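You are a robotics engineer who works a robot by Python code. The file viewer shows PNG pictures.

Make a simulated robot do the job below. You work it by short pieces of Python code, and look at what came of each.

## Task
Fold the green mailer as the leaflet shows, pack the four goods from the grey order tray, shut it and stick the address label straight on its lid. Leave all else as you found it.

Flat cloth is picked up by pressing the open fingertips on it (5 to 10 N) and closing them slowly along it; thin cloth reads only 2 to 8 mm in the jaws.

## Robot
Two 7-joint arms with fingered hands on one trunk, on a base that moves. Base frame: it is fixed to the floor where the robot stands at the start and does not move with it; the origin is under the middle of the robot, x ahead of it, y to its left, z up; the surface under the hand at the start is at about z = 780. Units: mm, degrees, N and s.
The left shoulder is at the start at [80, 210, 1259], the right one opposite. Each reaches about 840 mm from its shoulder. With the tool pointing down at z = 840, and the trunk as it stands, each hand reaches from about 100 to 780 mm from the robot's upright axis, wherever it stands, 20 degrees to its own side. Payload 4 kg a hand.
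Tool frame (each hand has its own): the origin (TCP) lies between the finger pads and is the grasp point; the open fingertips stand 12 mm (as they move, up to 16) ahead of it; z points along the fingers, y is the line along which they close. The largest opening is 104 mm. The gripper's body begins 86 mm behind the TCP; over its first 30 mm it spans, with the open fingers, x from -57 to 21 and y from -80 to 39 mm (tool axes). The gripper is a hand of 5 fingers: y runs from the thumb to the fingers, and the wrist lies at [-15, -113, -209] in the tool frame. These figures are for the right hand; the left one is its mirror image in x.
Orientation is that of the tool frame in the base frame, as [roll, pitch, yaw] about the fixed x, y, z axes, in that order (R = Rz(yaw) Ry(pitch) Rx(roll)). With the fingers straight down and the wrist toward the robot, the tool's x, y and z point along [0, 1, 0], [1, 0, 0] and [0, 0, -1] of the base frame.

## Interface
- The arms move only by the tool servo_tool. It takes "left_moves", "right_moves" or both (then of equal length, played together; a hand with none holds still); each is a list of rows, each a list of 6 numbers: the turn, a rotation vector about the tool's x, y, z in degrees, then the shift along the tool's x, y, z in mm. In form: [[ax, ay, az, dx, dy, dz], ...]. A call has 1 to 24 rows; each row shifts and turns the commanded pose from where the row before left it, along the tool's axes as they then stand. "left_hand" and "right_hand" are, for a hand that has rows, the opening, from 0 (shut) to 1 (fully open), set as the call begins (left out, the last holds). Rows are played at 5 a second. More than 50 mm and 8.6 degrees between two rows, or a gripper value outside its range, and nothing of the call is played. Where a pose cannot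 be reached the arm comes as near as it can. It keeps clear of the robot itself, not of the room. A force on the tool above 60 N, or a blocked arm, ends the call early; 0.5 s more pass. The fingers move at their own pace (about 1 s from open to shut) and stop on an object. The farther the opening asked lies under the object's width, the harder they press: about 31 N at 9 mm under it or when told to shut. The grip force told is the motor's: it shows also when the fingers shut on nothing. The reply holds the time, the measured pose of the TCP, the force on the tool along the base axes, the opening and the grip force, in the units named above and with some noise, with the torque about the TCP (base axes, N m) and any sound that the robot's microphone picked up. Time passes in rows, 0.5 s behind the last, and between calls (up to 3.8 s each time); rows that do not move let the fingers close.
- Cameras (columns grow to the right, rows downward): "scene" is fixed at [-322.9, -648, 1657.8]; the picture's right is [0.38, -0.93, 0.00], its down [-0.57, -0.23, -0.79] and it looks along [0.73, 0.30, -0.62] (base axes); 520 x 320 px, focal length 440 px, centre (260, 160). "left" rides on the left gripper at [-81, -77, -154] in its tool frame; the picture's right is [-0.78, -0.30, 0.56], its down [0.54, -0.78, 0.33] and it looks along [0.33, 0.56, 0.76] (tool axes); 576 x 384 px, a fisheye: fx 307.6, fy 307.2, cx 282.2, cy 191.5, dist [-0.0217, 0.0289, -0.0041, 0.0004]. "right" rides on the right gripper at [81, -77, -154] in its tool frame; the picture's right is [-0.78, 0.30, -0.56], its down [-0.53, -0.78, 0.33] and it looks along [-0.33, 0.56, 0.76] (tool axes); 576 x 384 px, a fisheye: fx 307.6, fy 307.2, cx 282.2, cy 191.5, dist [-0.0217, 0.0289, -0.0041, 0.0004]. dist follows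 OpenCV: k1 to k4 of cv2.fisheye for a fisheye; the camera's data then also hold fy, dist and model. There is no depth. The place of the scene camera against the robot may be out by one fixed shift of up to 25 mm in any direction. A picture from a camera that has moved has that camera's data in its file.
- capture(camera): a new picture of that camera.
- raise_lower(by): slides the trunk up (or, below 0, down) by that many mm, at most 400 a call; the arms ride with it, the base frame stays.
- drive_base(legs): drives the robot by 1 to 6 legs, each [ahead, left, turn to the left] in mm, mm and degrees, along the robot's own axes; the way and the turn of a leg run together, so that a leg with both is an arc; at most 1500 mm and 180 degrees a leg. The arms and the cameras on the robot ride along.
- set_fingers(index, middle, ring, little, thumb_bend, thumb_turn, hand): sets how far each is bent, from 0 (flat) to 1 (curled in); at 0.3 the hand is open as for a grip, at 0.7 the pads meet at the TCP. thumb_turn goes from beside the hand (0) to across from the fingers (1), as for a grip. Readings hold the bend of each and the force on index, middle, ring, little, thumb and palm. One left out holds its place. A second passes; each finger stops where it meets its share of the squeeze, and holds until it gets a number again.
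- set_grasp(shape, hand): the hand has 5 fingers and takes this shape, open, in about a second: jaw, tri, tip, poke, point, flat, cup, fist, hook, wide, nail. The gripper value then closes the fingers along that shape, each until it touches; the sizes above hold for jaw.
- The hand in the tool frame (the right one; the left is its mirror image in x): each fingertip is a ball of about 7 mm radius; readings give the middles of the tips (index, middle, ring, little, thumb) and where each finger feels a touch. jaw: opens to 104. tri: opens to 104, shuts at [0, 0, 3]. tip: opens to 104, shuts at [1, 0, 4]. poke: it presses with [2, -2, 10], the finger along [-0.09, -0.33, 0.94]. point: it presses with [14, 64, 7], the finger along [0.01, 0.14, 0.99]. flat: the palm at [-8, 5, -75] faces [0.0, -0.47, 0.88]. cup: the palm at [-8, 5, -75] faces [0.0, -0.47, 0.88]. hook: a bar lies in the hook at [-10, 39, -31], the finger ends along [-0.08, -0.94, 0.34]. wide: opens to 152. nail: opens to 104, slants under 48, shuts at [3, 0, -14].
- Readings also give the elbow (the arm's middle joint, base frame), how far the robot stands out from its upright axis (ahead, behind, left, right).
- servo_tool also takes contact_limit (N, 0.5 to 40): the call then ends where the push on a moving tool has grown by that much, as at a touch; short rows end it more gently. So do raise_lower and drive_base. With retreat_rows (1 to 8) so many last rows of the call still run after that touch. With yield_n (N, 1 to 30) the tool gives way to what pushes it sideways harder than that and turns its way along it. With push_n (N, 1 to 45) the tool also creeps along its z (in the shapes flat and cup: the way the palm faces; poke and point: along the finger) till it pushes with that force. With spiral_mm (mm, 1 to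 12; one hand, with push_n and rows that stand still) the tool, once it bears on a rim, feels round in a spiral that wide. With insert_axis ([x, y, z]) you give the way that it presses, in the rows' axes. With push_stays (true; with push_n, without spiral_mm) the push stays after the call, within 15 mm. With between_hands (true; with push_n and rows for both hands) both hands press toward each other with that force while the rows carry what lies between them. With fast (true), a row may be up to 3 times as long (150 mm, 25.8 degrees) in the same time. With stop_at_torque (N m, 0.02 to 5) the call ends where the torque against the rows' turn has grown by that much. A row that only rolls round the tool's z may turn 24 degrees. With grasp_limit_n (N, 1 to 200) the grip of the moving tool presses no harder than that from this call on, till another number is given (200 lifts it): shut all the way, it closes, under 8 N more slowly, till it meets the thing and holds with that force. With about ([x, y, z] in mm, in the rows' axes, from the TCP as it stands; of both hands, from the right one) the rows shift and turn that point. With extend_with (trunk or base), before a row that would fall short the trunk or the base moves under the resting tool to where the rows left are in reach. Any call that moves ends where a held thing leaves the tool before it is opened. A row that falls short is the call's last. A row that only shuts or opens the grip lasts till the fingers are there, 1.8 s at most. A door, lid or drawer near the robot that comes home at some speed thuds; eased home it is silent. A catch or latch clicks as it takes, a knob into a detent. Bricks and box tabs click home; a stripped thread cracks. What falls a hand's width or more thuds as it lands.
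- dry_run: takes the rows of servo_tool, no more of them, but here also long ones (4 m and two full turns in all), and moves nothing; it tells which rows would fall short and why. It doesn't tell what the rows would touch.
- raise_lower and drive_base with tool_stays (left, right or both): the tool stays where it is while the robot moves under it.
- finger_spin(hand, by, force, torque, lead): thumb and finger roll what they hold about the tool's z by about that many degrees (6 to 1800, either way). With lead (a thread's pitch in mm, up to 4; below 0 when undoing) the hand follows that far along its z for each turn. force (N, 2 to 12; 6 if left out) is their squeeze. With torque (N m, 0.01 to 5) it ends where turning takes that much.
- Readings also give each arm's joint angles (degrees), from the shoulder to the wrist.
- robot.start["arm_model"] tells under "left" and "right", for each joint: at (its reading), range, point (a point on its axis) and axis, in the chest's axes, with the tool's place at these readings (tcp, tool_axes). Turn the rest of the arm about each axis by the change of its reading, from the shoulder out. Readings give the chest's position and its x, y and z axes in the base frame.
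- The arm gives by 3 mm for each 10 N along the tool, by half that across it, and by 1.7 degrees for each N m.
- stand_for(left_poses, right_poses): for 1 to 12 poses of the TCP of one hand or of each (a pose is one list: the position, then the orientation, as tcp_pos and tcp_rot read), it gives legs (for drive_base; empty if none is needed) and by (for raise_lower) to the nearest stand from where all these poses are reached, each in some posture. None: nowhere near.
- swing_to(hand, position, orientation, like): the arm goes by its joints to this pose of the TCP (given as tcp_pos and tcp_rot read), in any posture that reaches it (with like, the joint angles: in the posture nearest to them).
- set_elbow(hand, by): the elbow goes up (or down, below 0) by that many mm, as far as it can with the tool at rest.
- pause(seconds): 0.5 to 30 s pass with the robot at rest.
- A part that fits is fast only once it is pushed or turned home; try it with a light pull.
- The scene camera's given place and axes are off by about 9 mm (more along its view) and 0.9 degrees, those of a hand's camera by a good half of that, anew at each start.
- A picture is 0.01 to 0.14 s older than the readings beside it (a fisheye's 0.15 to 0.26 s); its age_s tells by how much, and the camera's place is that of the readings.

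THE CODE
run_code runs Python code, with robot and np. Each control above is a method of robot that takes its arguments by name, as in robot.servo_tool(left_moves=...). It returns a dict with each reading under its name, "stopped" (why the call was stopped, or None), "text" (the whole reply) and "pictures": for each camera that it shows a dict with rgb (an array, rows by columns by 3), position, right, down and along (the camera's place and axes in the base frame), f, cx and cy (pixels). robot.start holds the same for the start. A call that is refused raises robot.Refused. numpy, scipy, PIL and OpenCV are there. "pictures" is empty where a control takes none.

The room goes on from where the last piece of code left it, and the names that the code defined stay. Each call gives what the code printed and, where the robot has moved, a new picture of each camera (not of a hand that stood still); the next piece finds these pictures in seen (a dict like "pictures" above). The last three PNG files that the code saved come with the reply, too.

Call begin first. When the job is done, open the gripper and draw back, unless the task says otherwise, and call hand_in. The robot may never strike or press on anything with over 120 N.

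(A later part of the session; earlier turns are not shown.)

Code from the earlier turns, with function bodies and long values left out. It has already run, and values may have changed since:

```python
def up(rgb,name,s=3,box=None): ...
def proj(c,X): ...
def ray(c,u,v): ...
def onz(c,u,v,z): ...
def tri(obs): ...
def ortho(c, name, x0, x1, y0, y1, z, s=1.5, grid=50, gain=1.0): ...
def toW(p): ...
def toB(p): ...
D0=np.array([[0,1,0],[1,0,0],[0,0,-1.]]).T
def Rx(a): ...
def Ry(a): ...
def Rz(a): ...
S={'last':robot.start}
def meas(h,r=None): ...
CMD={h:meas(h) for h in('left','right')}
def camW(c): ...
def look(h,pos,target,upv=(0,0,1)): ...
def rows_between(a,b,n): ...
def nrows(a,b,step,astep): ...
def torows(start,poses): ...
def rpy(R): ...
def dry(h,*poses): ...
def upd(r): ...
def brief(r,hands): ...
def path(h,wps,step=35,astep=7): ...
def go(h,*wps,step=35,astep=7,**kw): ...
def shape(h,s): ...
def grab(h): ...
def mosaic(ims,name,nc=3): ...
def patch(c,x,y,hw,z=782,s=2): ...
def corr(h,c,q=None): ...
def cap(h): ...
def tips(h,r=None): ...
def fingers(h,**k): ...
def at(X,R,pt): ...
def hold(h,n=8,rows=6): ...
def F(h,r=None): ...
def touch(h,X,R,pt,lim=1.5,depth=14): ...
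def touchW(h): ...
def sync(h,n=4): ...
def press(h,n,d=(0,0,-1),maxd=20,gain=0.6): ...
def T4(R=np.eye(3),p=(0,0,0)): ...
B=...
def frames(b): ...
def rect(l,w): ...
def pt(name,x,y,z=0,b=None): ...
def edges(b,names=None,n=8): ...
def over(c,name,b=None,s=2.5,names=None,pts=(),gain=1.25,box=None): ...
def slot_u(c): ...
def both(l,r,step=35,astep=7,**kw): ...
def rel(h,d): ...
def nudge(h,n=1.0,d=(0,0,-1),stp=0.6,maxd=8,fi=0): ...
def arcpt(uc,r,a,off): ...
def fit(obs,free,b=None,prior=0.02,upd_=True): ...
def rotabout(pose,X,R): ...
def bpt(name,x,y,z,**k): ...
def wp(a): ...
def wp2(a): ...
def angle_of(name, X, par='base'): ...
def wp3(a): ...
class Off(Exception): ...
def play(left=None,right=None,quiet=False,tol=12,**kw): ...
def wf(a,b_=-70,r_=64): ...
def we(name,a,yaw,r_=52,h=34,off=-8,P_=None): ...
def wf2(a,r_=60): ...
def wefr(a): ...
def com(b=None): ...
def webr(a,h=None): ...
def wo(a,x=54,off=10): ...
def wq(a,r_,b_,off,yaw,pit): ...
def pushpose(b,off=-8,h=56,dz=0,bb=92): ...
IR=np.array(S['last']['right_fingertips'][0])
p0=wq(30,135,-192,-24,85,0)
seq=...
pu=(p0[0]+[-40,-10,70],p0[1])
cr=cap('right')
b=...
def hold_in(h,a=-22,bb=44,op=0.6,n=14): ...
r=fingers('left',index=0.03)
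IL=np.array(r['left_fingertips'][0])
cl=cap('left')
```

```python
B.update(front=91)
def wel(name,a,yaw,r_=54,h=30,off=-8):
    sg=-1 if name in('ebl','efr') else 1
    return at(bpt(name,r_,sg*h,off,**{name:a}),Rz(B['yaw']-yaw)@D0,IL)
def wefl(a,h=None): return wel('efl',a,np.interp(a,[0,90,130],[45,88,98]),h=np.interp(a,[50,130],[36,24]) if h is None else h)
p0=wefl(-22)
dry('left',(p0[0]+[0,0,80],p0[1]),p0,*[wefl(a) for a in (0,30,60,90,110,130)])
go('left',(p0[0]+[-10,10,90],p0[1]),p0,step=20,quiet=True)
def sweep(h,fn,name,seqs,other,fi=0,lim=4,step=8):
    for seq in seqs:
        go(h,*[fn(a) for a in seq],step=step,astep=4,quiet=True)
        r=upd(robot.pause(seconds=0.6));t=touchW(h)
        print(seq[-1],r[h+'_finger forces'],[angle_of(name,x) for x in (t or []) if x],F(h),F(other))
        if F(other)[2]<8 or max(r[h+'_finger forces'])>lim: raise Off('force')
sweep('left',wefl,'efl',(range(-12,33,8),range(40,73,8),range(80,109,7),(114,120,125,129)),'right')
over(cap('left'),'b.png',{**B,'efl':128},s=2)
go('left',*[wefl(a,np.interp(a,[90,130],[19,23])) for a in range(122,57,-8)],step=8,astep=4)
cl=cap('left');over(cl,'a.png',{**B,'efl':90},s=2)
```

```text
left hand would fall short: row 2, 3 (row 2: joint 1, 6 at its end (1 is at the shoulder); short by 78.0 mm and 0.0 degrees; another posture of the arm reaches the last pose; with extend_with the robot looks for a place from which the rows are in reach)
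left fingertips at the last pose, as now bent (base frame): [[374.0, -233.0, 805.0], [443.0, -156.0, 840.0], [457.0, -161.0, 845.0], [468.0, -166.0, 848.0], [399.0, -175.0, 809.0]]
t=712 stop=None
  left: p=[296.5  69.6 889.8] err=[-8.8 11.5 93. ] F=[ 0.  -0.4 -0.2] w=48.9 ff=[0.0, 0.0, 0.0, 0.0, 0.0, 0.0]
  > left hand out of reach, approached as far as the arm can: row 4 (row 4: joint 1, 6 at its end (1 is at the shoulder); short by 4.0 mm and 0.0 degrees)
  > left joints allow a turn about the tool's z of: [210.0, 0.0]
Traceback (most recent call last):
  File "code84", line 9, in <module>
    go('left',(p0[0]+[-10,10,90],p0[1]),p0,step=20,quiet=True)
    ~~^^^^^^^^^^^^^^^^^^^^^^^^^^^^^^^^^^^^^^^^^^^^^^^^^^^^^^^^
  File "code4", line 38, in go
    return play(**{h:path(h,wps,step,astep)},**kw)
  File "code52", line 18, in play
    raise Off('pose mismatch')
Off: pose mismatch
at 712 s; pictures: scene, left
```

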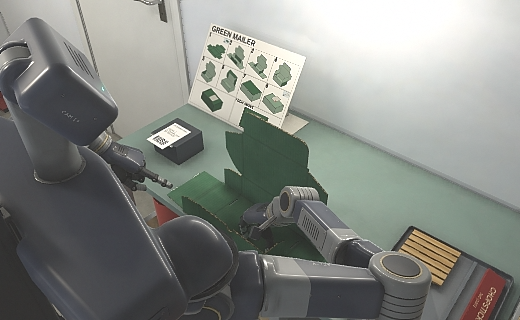

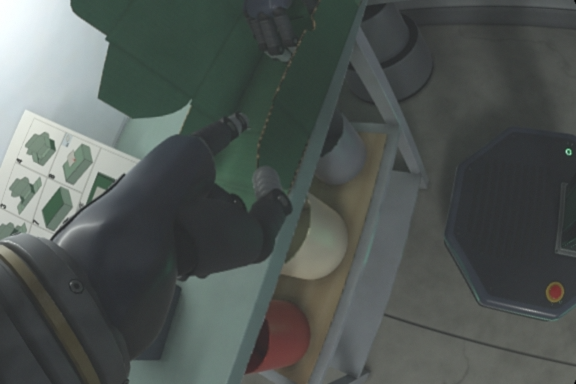

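```python
def ok(h,*poses,show=True):
    t=robot.dry_run(**{h+'_moves':torows(CMD[h],poses)})['text'].split('\n')[0]
    if show: print(t)
    return 'every row is in reach' in t
def need(h,*poses):
    if not ok(h,*poses): raise Off('not reachable')
print(S['last']['left_joint angles'],toW(S['last']['left_elbow']),sync('left'))
for y0 in (55,65,75):
    f=lambda a: wel('efl',a,np.interp(a,[0,90,130],[y0,88,98]),h=33)
    p0=f(-20);ok('left',(p0[0]+[0,0,80],p0[1]),p0,*[f(a) for a in (0,30,60,90,110,130)])
```

```text
[107.1, 30.5, -62.5, 136.9, 80.1, -115.0, -33.1] [ 57.7 154.  853. ] [ 0.1 -0.1  0.3]
left hand would fall short: row 2, 3 (row 2: joint 1, 6 at its end (1 is at the shoulder); short by 46.0 mm and 0.0 degrees; another posture of the arm reaches the last pose; with extend_with the robot looks for a place from which the rows are in reach)
every row is in reach
every row is in reach
at 714 s; pictures: scene
```

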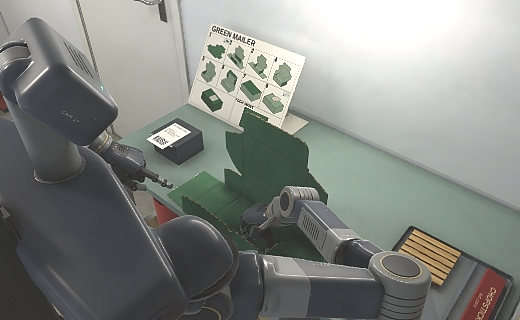

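```python
def wefl(a,h=None): return wel('efl',a,np.interp(a,[0,90,130],[69,88,98]),h=np.interp(a,[50,130],[36,24]) if h is None else h)
def sweep(h,fn,name,seqs,other,fi=0,lim=4,step=8):
    for seq in seqs:
        go(h,*[fn(a) for a in seq],step=step,astep=4,quiet=True)
        r=upd(robot.pause(seconds=0.6));t=touchW(h)
        print(seq[-1],r[h+'_finger forces'],[angle_of(name,x) for x in (t or []) if x],F(h),F(other))
        if F(other)[2]<8 or max(r[h+'_finger forces'])>lim: raise Off('force')
p0=wefl(-20);pu=(p0[0]+[0,0,85],p0[1])
need('left',pu,p0,*[wefl(a) for a in (0,30,60,90,110,130)])
go('left',pu,p0,step=15,astep=5)
sweep('left',wefl,'efl',(range(-12,33,8),range(40,73,8),range(80,109,7),(114,120,125,129)),'right')
over(cap('left'),'b.png',{**B,'efl':128},s=2)
go('left',*[wefl(a,np.interp(a,[90,130],[20,23])) for a in range(122,57,-8)],step=8,astep=4)
cl=cap('left');over(cl,'a.png',{**B,'efl':90},s=2)
```

```text
every row is in reach
t=717 stop=None
  left: p=[342.4  73.5 795.5] err=[-0.7 -1.6 -1.2] F=[ 0.3  0.5 -0.1] w=48.9 ff=[0.0, 0.1, 0.1, 0.0, 0.0, 0.0]
  > left joints allow a turn about the tool's z of: [170.0, -20.0]
28 [1.0, 0.0, 0.1, 0.0, 0.1, 0.0] [(27.7, 53.9, 29.9)] [-0.3  1.1  0.7] [ 0.2 -0.7 13.6]
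72 [0.8, 0.1, 0.1, 0.0, 0.1, 0.0] [(74.9, 53.5, 35.1)] [-0.5  1.3 -0.2] [-0.3 -1.  13.8]
108 [0.4, 0.0, 0.0, 0.1, 0.1, 0.0] [(106.1, 55.0, 23.5)] [-0.4  1.4 -0.5] [ 0.1 -0.4 14.8]
129 [1.3, 0.0, 0.0, 0.1, 0.0, 0.0] [(127.4, 41.4, 12.7)] [ 0.5  0.7 -0.3] [ 0.2  0.3 14.6]
t=732 stop=None
  left: p=[429.2  61.7 779.3] err=[-0.7 -0.  -0.3] F=[ 0.1 -0.8 -0.7] w=48.0 ff=[0.1, 0.0, 0.1, 0.1, 0.0, 0.0]
  > left joints allow a turn about the tool's z of: [140.0, -60.0]
at 731 s; pictures: scene, left, b.png, a.png
```

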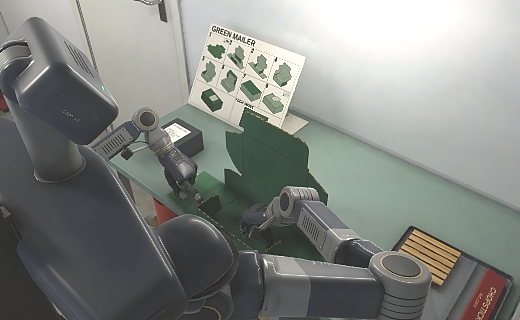

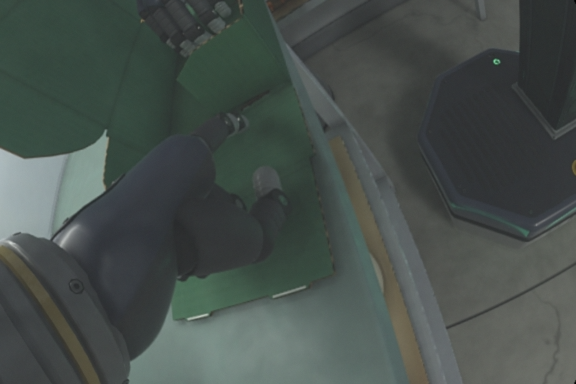

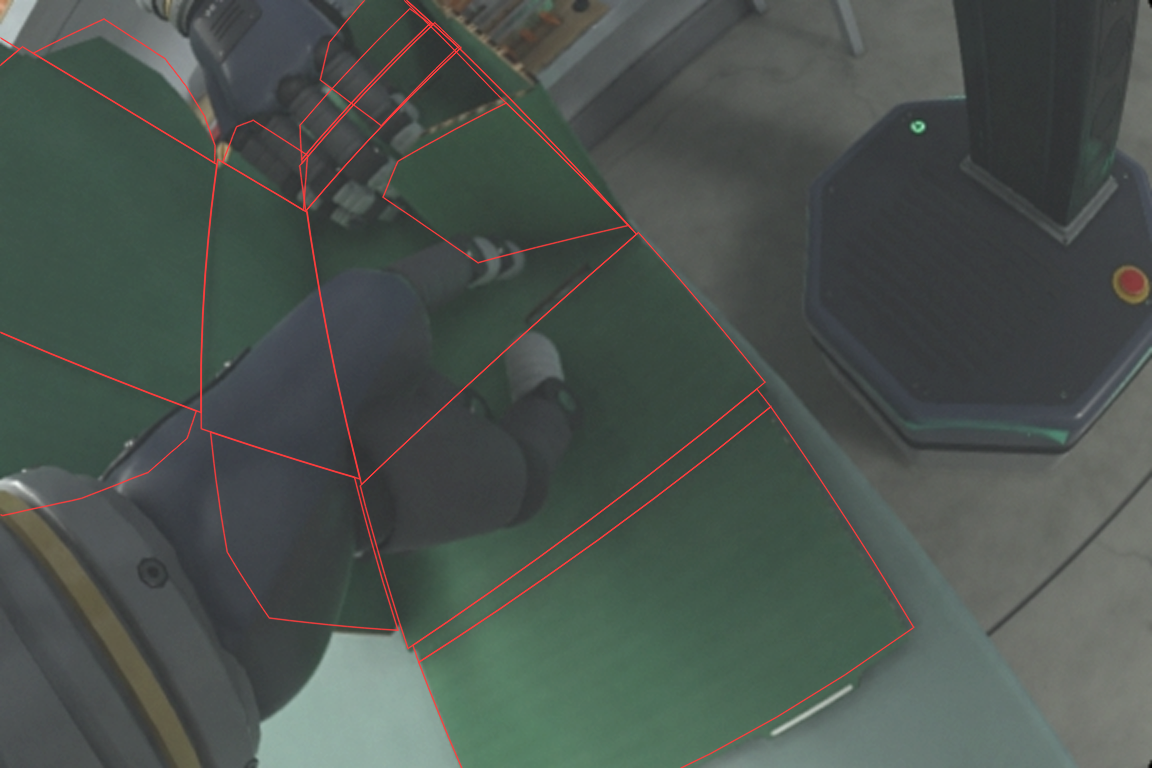

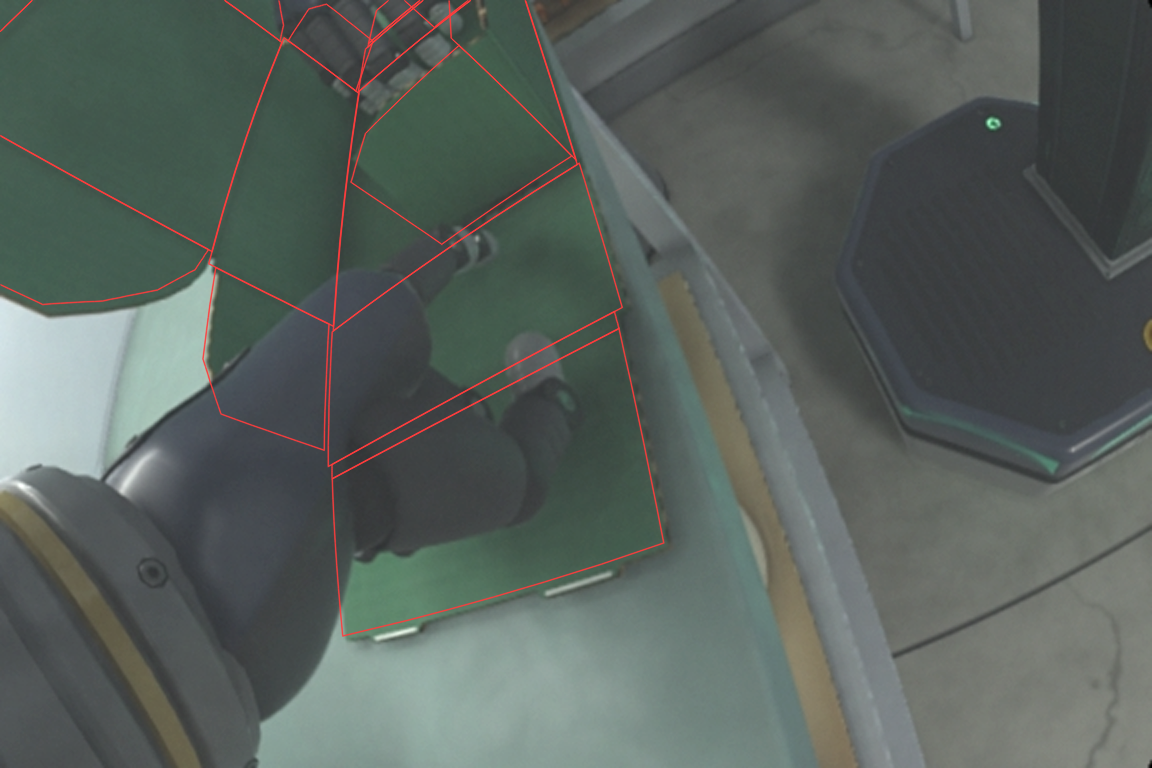

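```python
B.update(front=86,efl=90)
def webl(a,h=None,r_=56,off=-8,yaw=None):
    return at(bpt('ebl',r_,-(np.interp(a,[50,128],[44,38]) if h is None else h),off,ebl=a),Rz(B['yaw']-(np.interp(a,[0,60,130],[98,88,66]) if yaw is None else yaw))@Ry(-8)@D0,IL)
v1=webl(0,100,88,45,88);v2=webl(0,100,88,-26,95);v3=webl(0,95,58,-28);p0=webl(-26)
need('left',v1,v2,v3,p0,*[webl(a) for a in (0,30,60,90,110,128)])
go('left',v1,v2,v3,step=15,astep=5,quiet=True)
go('left',p0,step=10,contact_limit=2)
sweep('left',webl,'ebl',(range(-16,33,8),range(40,73,8),range(80,109,7),(114,120,124,127)),'right')
over(cap('left'),'b.png',{**B,'ebl':126},s=2)
go('left',*[webl(a,np.interp(a,[90,128],[33,37])) for a in range(120,63,-8)],step=8,astep=4)
go('left',rel('left',(-20,30,25)),quiet=True)
cl=cap('left');over(cl,'a.png',{**B,'ebl':90},s=2)
```

```text
every row is in reach
t=738 stop=None
  left: p=[600.2  58.6 789.3] err=[ 0.2 -0.6 -1.2] F=[ 0.7 -0.1  0. ] w=48.0 ff=[0.0, 0.1, 0.0, 0.0, 0.0, 0.0]
  > left joints allow a turn about the tool's z of: [20.0, -250.0]
32 [0.6, 0.0, 0.1, 0.0, 0.0, 0.0] [(27.9, 47.9, -45.3)] [ 0.5 -0.   0.4] [-1.6 -0.7 14.3]
72 [3.5, 0.0, 0.0, 0.1, 0.1, 0.0] [(76.3, 55.2, -47.0)] [ 4.5  0.3 -0.1] [-4.2 -2.1 17. ]
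108 [1.4, 0.0, 0.0, 0.0, 3.5, 0.0] [(102.0, 59.2, -42.7), (63.3, 91.6, -28.0)] [ 4.1  3.4 -0.3] [-2.  -2.7 12.5]
t=749 stop=stopped in row 4 (left hand): the held thing left the tool; the commanded pose is now the measured one
  left: p=[469.4  -7.  787.3] err=[2.7 3.1 0.6] F=[0.8 0.3 0.4] w=48.7 ff=[0.3, 0.0, 0.1, 0.0, 0.7, 0.0]
  > left joints allow a turn about the tool's z of: [150.0, -130.0]
  > stopped in row 4 (left hand): the held thing left the tool; the commanded pose is now the measured one
127 [0.2, 0.0, 0.0, 0.1, 0.5, 0.0] [(70.9, 89.0, -32.3)] [ 0.3  0.  -0.7] [-2.4 -3.1 13.1]
t=753 stop=None
  left: p=[503.2  51.3 782.6] err=[0.2 0.3 1.1] F=[-0.6 -0.4  0.1] w=48.4 ff=[0.0, 0.0, 0.0, 0.0, 0.0, 0.0]
  > left joints allow a turn about the tool's z of: [110.0, -160.0]
at 754 s; pictures: scene, left, b.png, a.png
```

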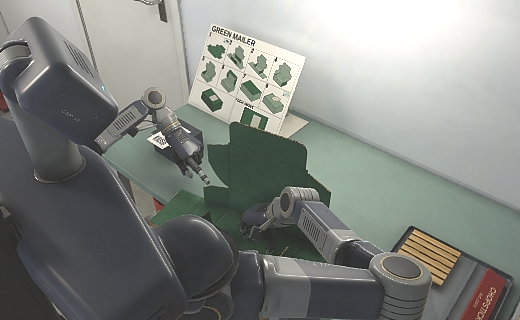

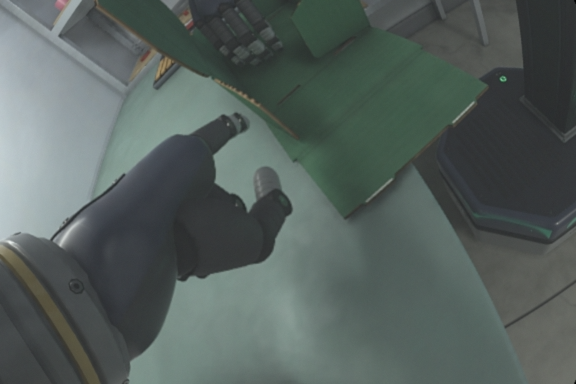

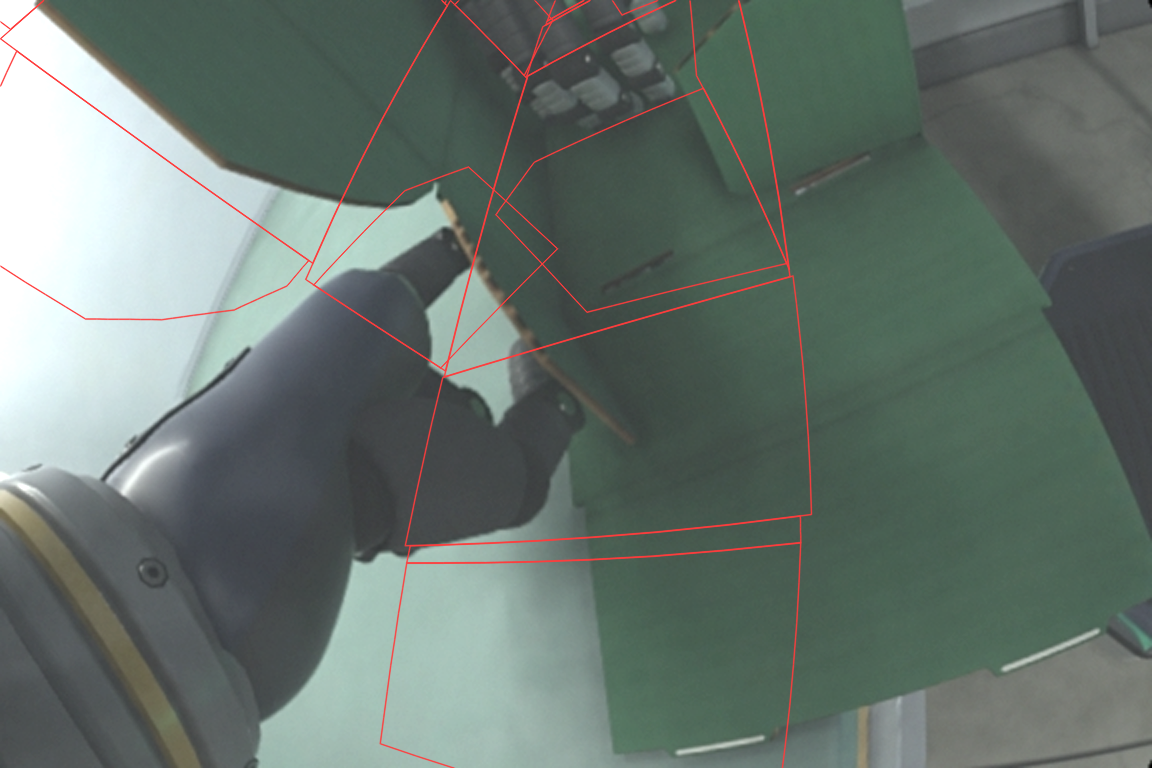

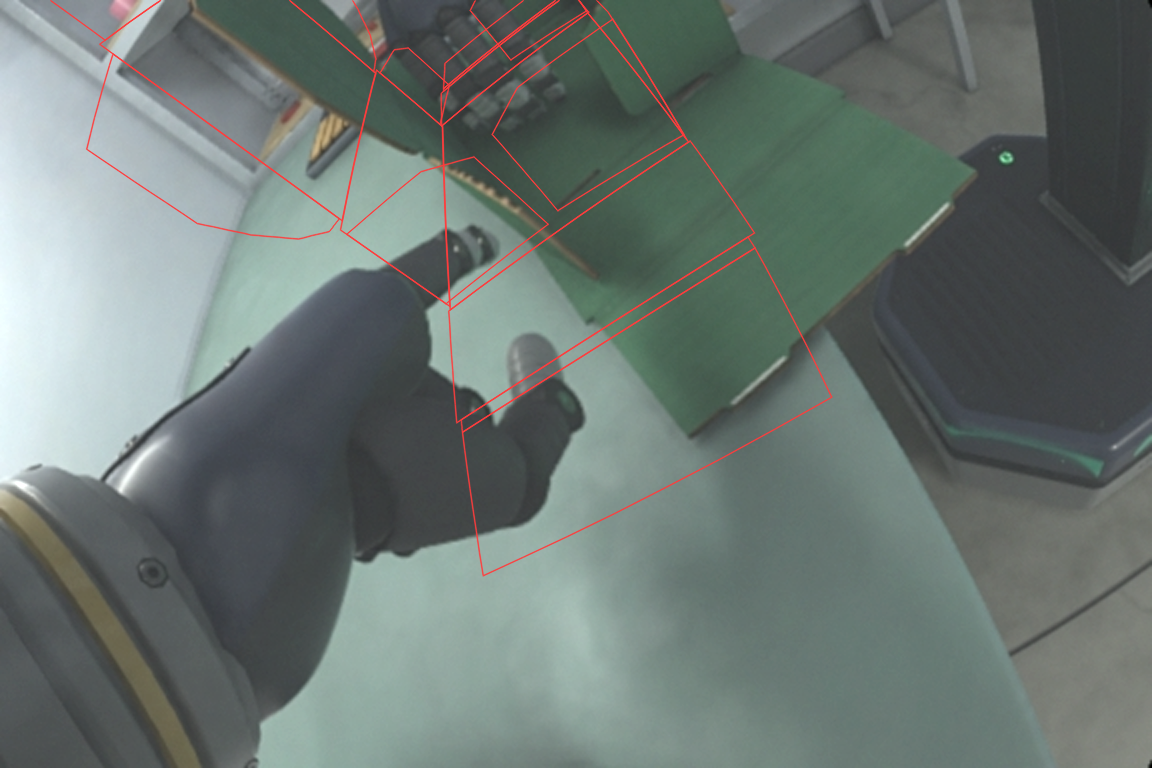

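```python
cr=cap('right');B.update(yaw=13,u=440,v=-205,ebl=15)
b=fit([(cl,'il',73,-71,346,218),(cl,'il',73,71,487,87),(cl,'sl',76,-77,294,161),(cl,'sl',76,77,420,46),(cl,'base',-76,117.5,371,27),(cl,'base',57,111.5,279,101),(cl,'base',26,111.5,300,86),(cl,'ebl',72,-3,299,138),(cl,'wl',0,-2,211,76),(cl,'wl',65,-119,97,3)],['u','v','yaw','back','ebl','wl'])
over(cl,'a.png',s=2);over(cr,'b.png',s=2);print(com(),touchW('right'),F('right'),pt('base',-76,117),pt('sl',76,77))
```

```text
{'u': 428.7, 'v': -205.9, 'yaw': 11.3, 'back': 83.7, 'ebl': 12.6, 'wl': 8.0} res [-1.  2.  3. -2. -1. -1.  2. -2.  0. -1. -3.  4. -2. -1.  1.  0. -7. -1. -6. -1.]
[ 457.8 -200.1  845.7] [[425.0, -191.1, 782.4], [444.8, -189.8, 782.3], None, None, [425.2, -272.6, 783.3]] [-2.7 -3.1 13.2] [ 331.2 -106.2  782. ] [315.2 -31.4 782. ]
at 754 s; pictures: a.png, b.png
```

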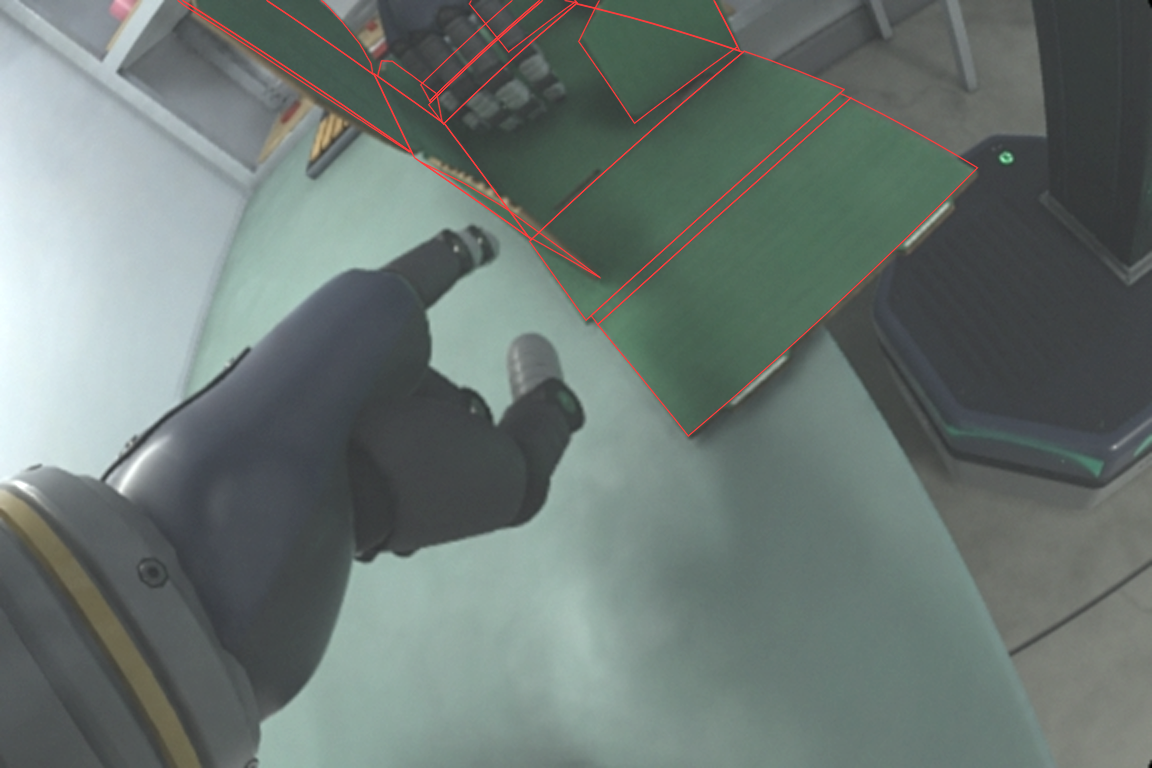

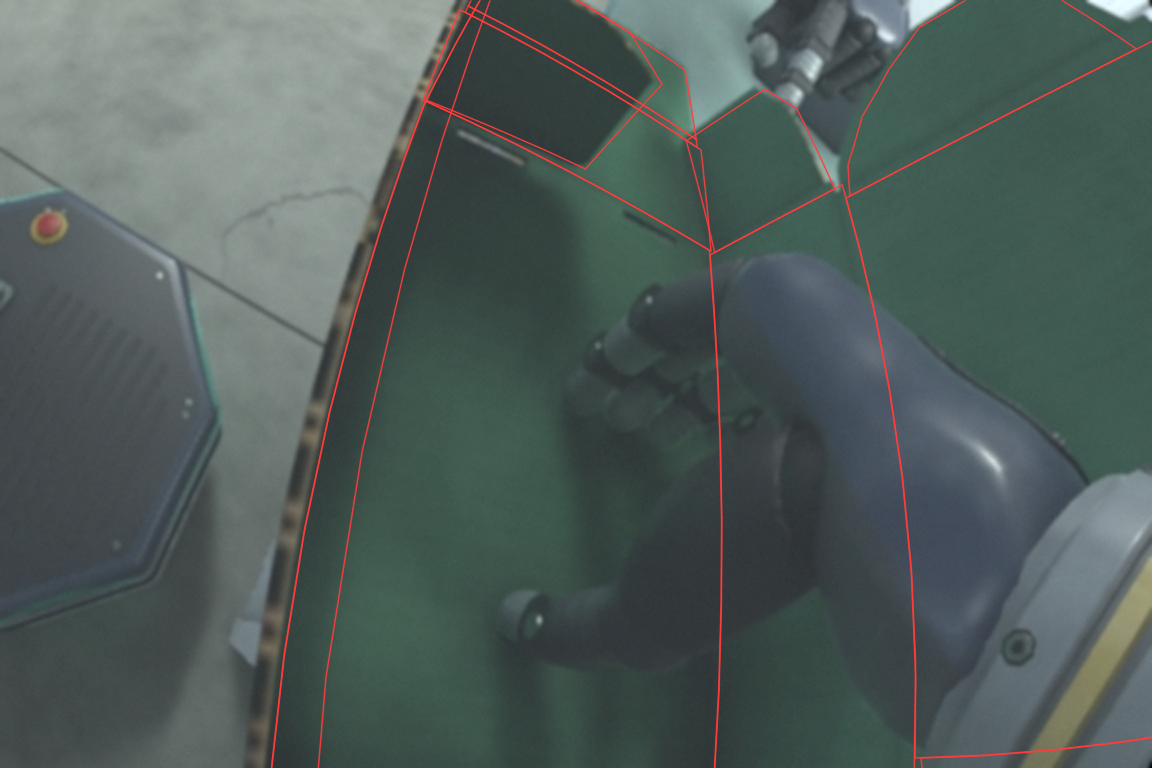

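```python
def webl(a,h=None,r_=None,off=-8,yaw=None):
    return at(bpt('ebl',np.interp(a,[40,100],[63,57]) if r_ is None else r_,-(np.interp(a,[35,85,128],[15,34,36]) if h is None else h),off,ebl=a),Rz(B['yaw']-(np.interp(a,[0,60,130],[100,88,66]) if yaw is None else yaw))@Ry(np.interp(a,[40,100],[0,-8]))@D0,IL)
p0=webl(-12)
need('left',p0,*[webl(a) for a in (0,30,60,90,110,128)])
go('left',p0,step=10,contact_limit=2)
sweep('left',webl,'ebl',((0,8,16,22),(28,34,40),(46,52,58),range(64,89,6)),'right',lim=2.8)
over(cap('left'),'a.png',{**B,'ebl':88},s=2)
```

```text
every row is in reach
t=756 stop=None
  left: p=[500.6  81.  772.4] err=[ 0.9  1.8 -0.5] F=[ 0.4  0.4 -0.3] w=48.4 ff=[0.1, 0.0, 0.0, 0.0, 0.0, 0.1]
  > left joints allow a turn about the tool's z of: [110.0, -160.0]
22 [0.2, 0.0, 0.0, 0.0, 0.0, 0.0] [] [-0.6 -0.2  0.1] [-3.3 -3.1 13.3]
40 [1.1, 0.0, 0.0, 0.1, 0.1, 0.0] [(40.1, 54.9, -24.1)] [ 0.9  1.5 -1. ] [-2.7 -2.6 14. ]
58 [0.6, 0.0, 0.0, 0.1, 0.1, 0.0] [(62.4, 60.7, -33.9)] [0.4 0.4 0.3] [-1.9 -2.7 12.9]
88 [0.7, 0.0, 0.0, 0.0, 0.0, 0.0] [(92.0, 49.4, -45.0)] [0.2 1.  0.3] [-2.  -2.8 12.4]
at 767 s; pictures: scene, left, a.png
```

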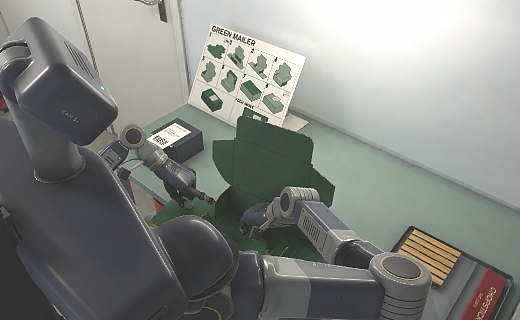

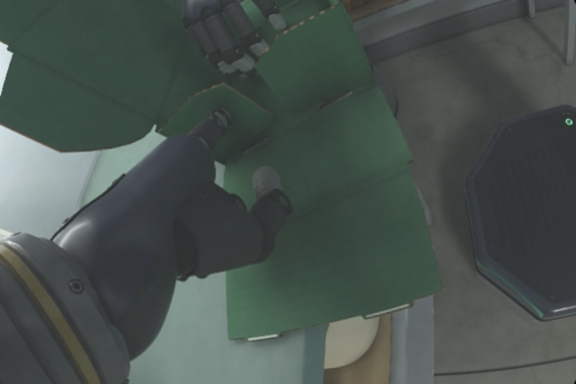

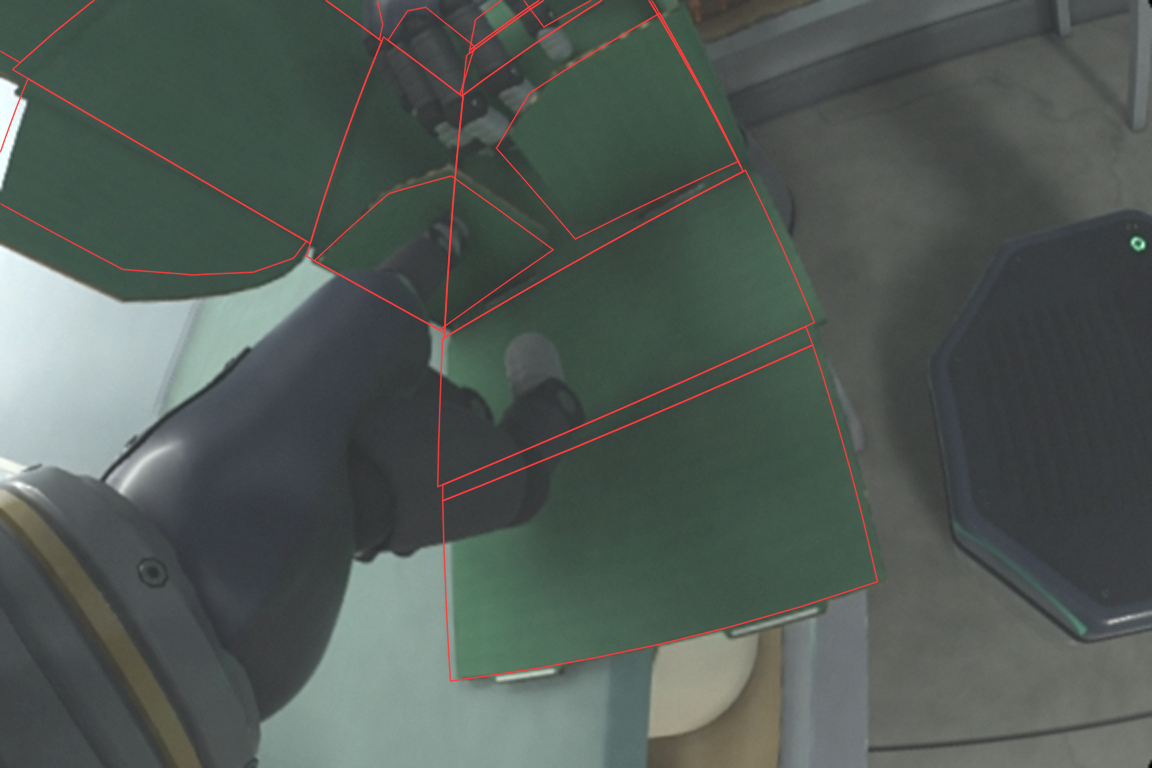

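```python
B.update(wl=0,u=426.5,back=85)
f=lambda a: webl(a,h=np.interp(a,[88,126],[35,30]))
sweep('left',f,'ebl',((94,100,106),(112,117),(121,125)),'right',lim=2.8)
over(cap('left'),'b.png',{**B,'ebl':125},s=2)
go('left',*[webl(a,np.interp(a,[90,126],[26,30])) for a in range(119,63,-8)],step=8,astep=4)
go('left',rel('left',(-20,30,25)),quiet=True)
cl=cap('left');cr=cap('right');over(cl,'a.png',{**B,'ebl':88},s=2);over(cr,'c.png',{**B,'ebl':88},s=2)
```

```text
106 [0.7, 0.1, 0.0, 0.0, 0.1, 0.1] [(105.1, 55.1, -38.2)] [-0.1  0.6 -0.1] [-3.2 -2.5 13.9]
117 [0.6, 0.0, 0.1, 0.1, 0.0, 0.1] [(117.7, 65.3, -37.4)] [-1.2  0.4  0.2] [-2.3 -2.5 13.3]
125 [0.6, 0.0, 0.0, 0.0, 0.0, 0.1] [(127.8, 51.7, -38.5)] [-1.   0.2  0.7] [-2.4 -3.3 12.8]
t=776 stop=None
  left: p=[406.6  31.3 784.4] err=[0.3 1.8 0.2] F=[-0.   0.4 -0.6] w=48.1 ff=[0.0, 0.1, 0.0, 0.1, 0.0, 0.0]
  > left joints allow a turn about the tool's z of: [160.0, -180.0]
at 777 s; pictures: scene, left, b.png, a.png, c.png
```

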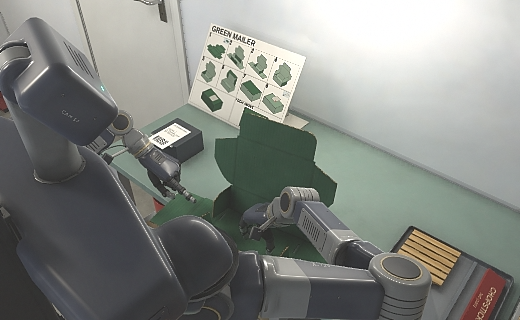

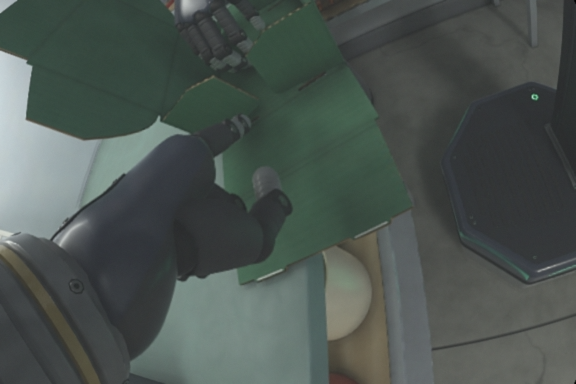

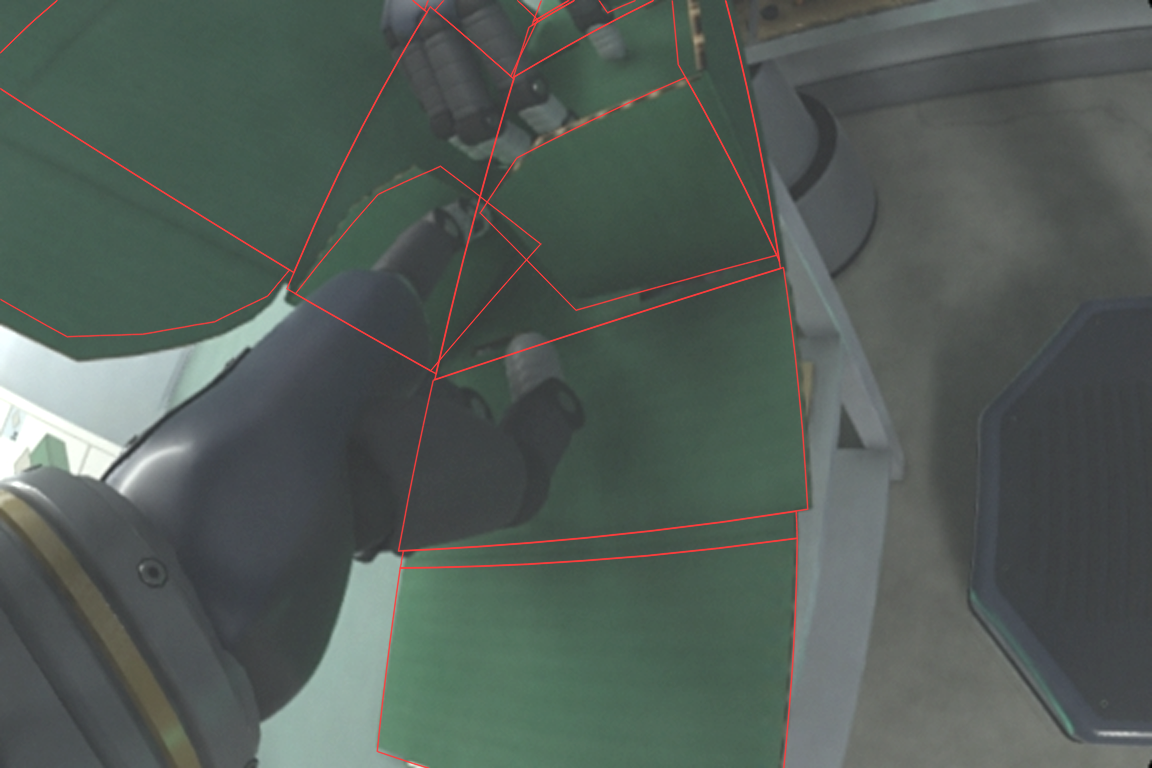

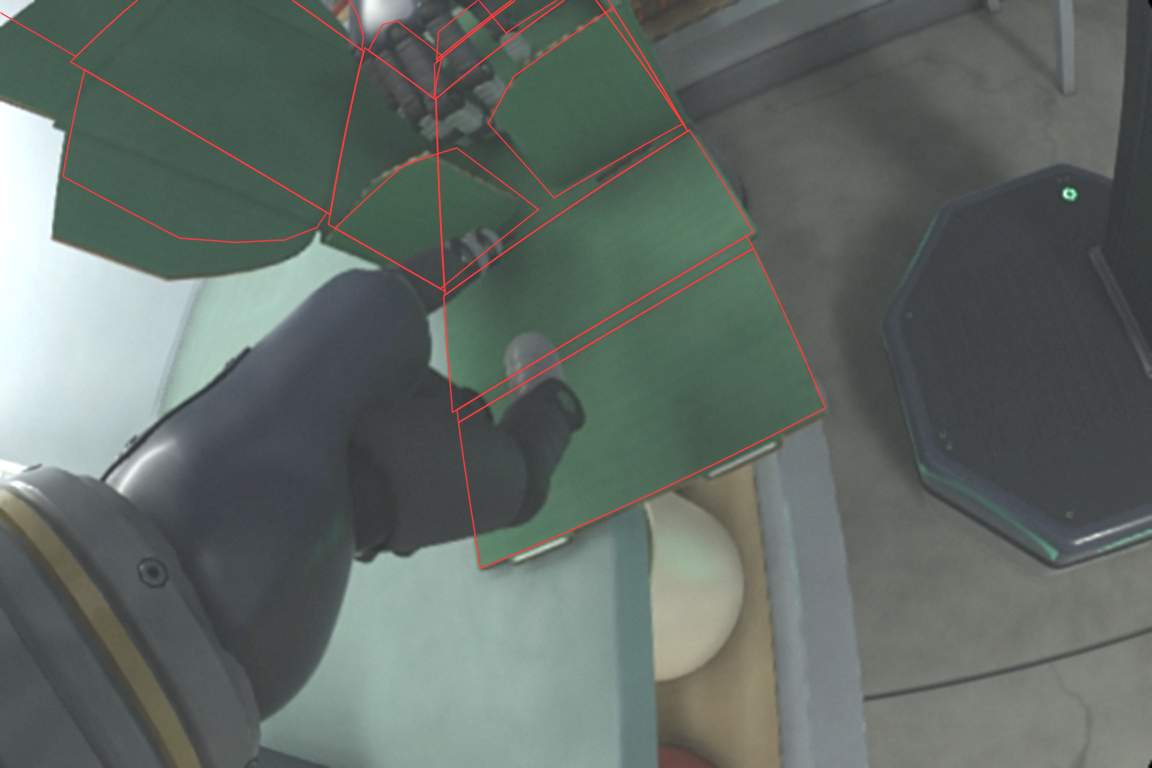

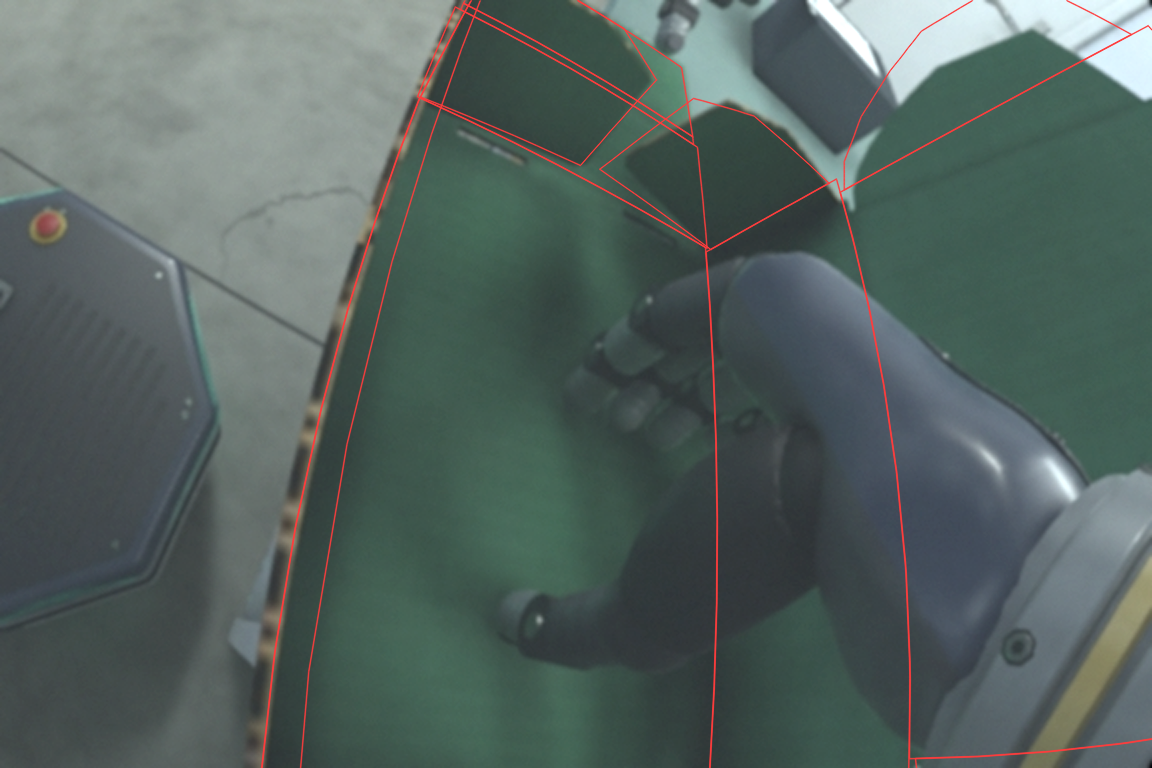

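```python
B.update(ebl=90)
b=fit([(cl,'il',73,-71,240,284),(cl,'il',73,71,412,204),(cl,'sl',76,77,377,117),(cl,'base',-76,117.5,345,64),(cl,'wl',0,-2,160,115),(cl,'wl',65,-119,26,119),(cl,'ebl',72,-57,215,76),(cl,'ebl',72,-3,259,100),(cl,'efl',72,57,249,56),(cl,'efl',50,69,258,35),
(cr,'ebl',72,-57,364,51),(cr,'ebl',72,-3,313,78),(cr,'wl',0,-2,427,104),(cr,'wl',65,-119,516,15),(cr,'efl',72,57,324,37),(cr,'base',-56,111.5,229,65),(cr,'base',57,111.5,339,122),(cr,'front',76,0,184,110)][:-1],['u','v','yaw','back','front','ebl','efl','wl'])
over(cl,'a.png',s=2);over(cr,'c.png',s=2);print(pt('ebl',50,-69),pt('efl',50,69))
```

```text
{'u': 426.3, 'v': -207.4, 'yaw': 11.3, 'back': 76.2, 'front': 83.9, 'ebl': 86.5, 'efl': 90.2, 'wl': -2.9} res [ 0.  0.  1.  0. -1. -3. -2.  0. -2. -2. -2. -2. -3. -2.  1. -1. -5.  1.  0. -1.  1. -3. -4. -0.  1. -0.  1.  1.  3. -0.  0. -1. -1. -1.]
[446.6 -83.5 860.9] [ 371.  -101.8  855.9]
at 777 s; pictures: a.png, c.png
```

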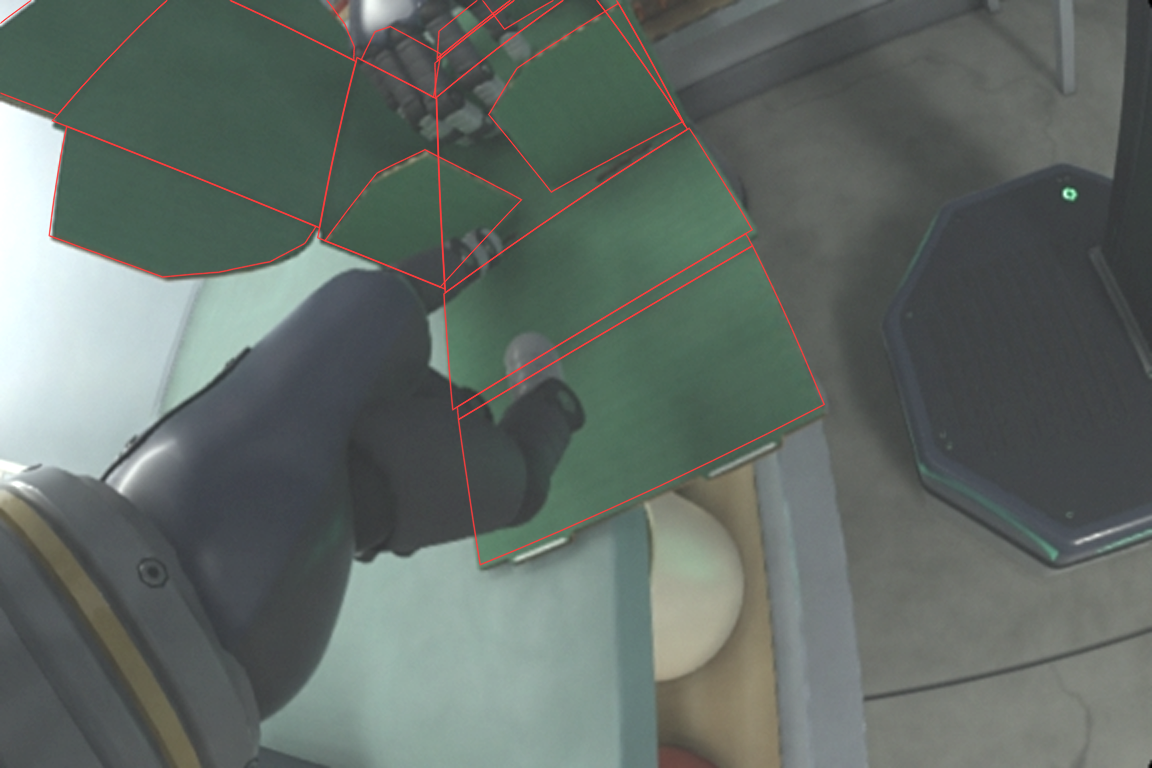

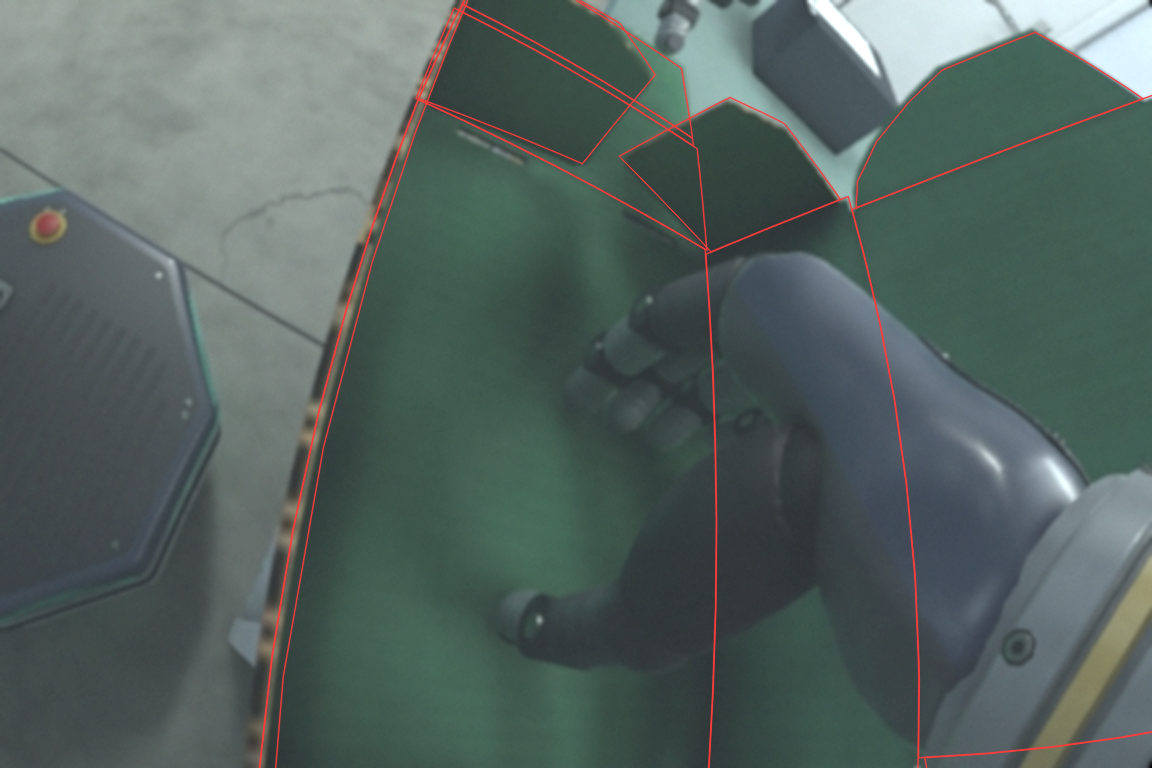

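```python
def wql(a,r_,b_,off,yaw,pit): return at(bpt('back',r_,b_,off,back=a),Rz(B['yaw']-yaw)@Ry(pit)@D0,IL)
ap=[wql(76,98,195,45,85,-5),wql(76,98,195,-25,98,-8),wql(76,98,80,-22,110,-8)]
need('left',*ap,wql(95,95,80,-8,112,-8))
go('left',*ap,step=15,astep=5,quiet=True)
sweep('left',lambda a:wql(a,95,80,-8,112,-8),'back',((74,80,86),(90,93),(96,)),'right',lim=3.5,step=5)
go('left',*[wql(a,95,80,-8,112,-8) for a in (90,84,78,70)],wql(70,98,195,-12,98,-8),step=8,quiet=True)
cl=cap('left');cr=cap('right');over(cl,'a.png',{**B,'back':84},s=2);over(cr,'c.png',{**B,'back':84},s=2)
```

```text
every row is in reach
86 [0.0, 0.0, 0.0, 0.0, 0.0, 0.0] [] [ 0.  -0.4 -0.3] [-2.6 -2.8 13.4]
93 [4.3, 0.1, 0.1, 0.1, 0.0, 0.1] [(92.2, 94.6, 76.9)] [ 4.1  1.2 -1.6] [-3.1 -2.1 13.7]
Traceback (most recent call last):
  File "code92", line 6, in <module>
    sweep('left',lambda a:wql(a,95,80,-8,112,-8),'back',((74,80,86),(90,93),(96,)),'right',lim=3.5,step=5)
    ~~~~~^^^^^^^^^^^^^^^^^^^^^^^^^^^^^^^^^^^^^^^^^^^^^^^^^^^^^^^^^^^^^^^^^^^^^^^^^^^^^^^^^^^^^^^^^^^^^^^^^
  File "code86", line 8, in sweep
    if F(other)[2]<8 or max(r[h+'_finger forces'])>lim: raise Off('force')
                                                        ^^^^^^^^^^^^^^^^^^
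Off: force
at 785 s; pictures: scene, left
```

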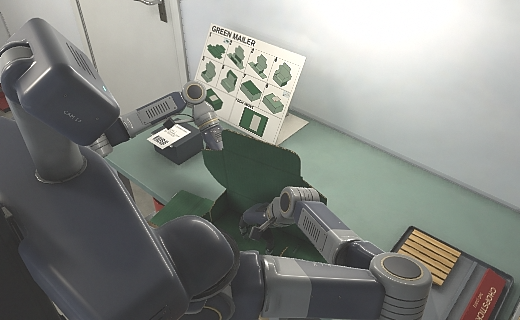

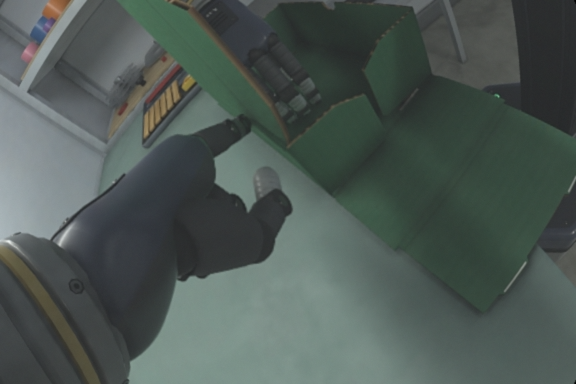

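```python
go('left',*[wql(a,95,80,-8,112,-8) for a in (90,84,78,70)],wql(70,98,195,-12,98,-8),step=8,quiet=True)
cl=cap('left');cr=cap('right');over(cl,'a.png',{**B,'back':84},s=2);over(cr,'c.png',{**B,'back':84},s=2)
```

```text
at 790 s; pictures: scene, left, a.png, c.png
```

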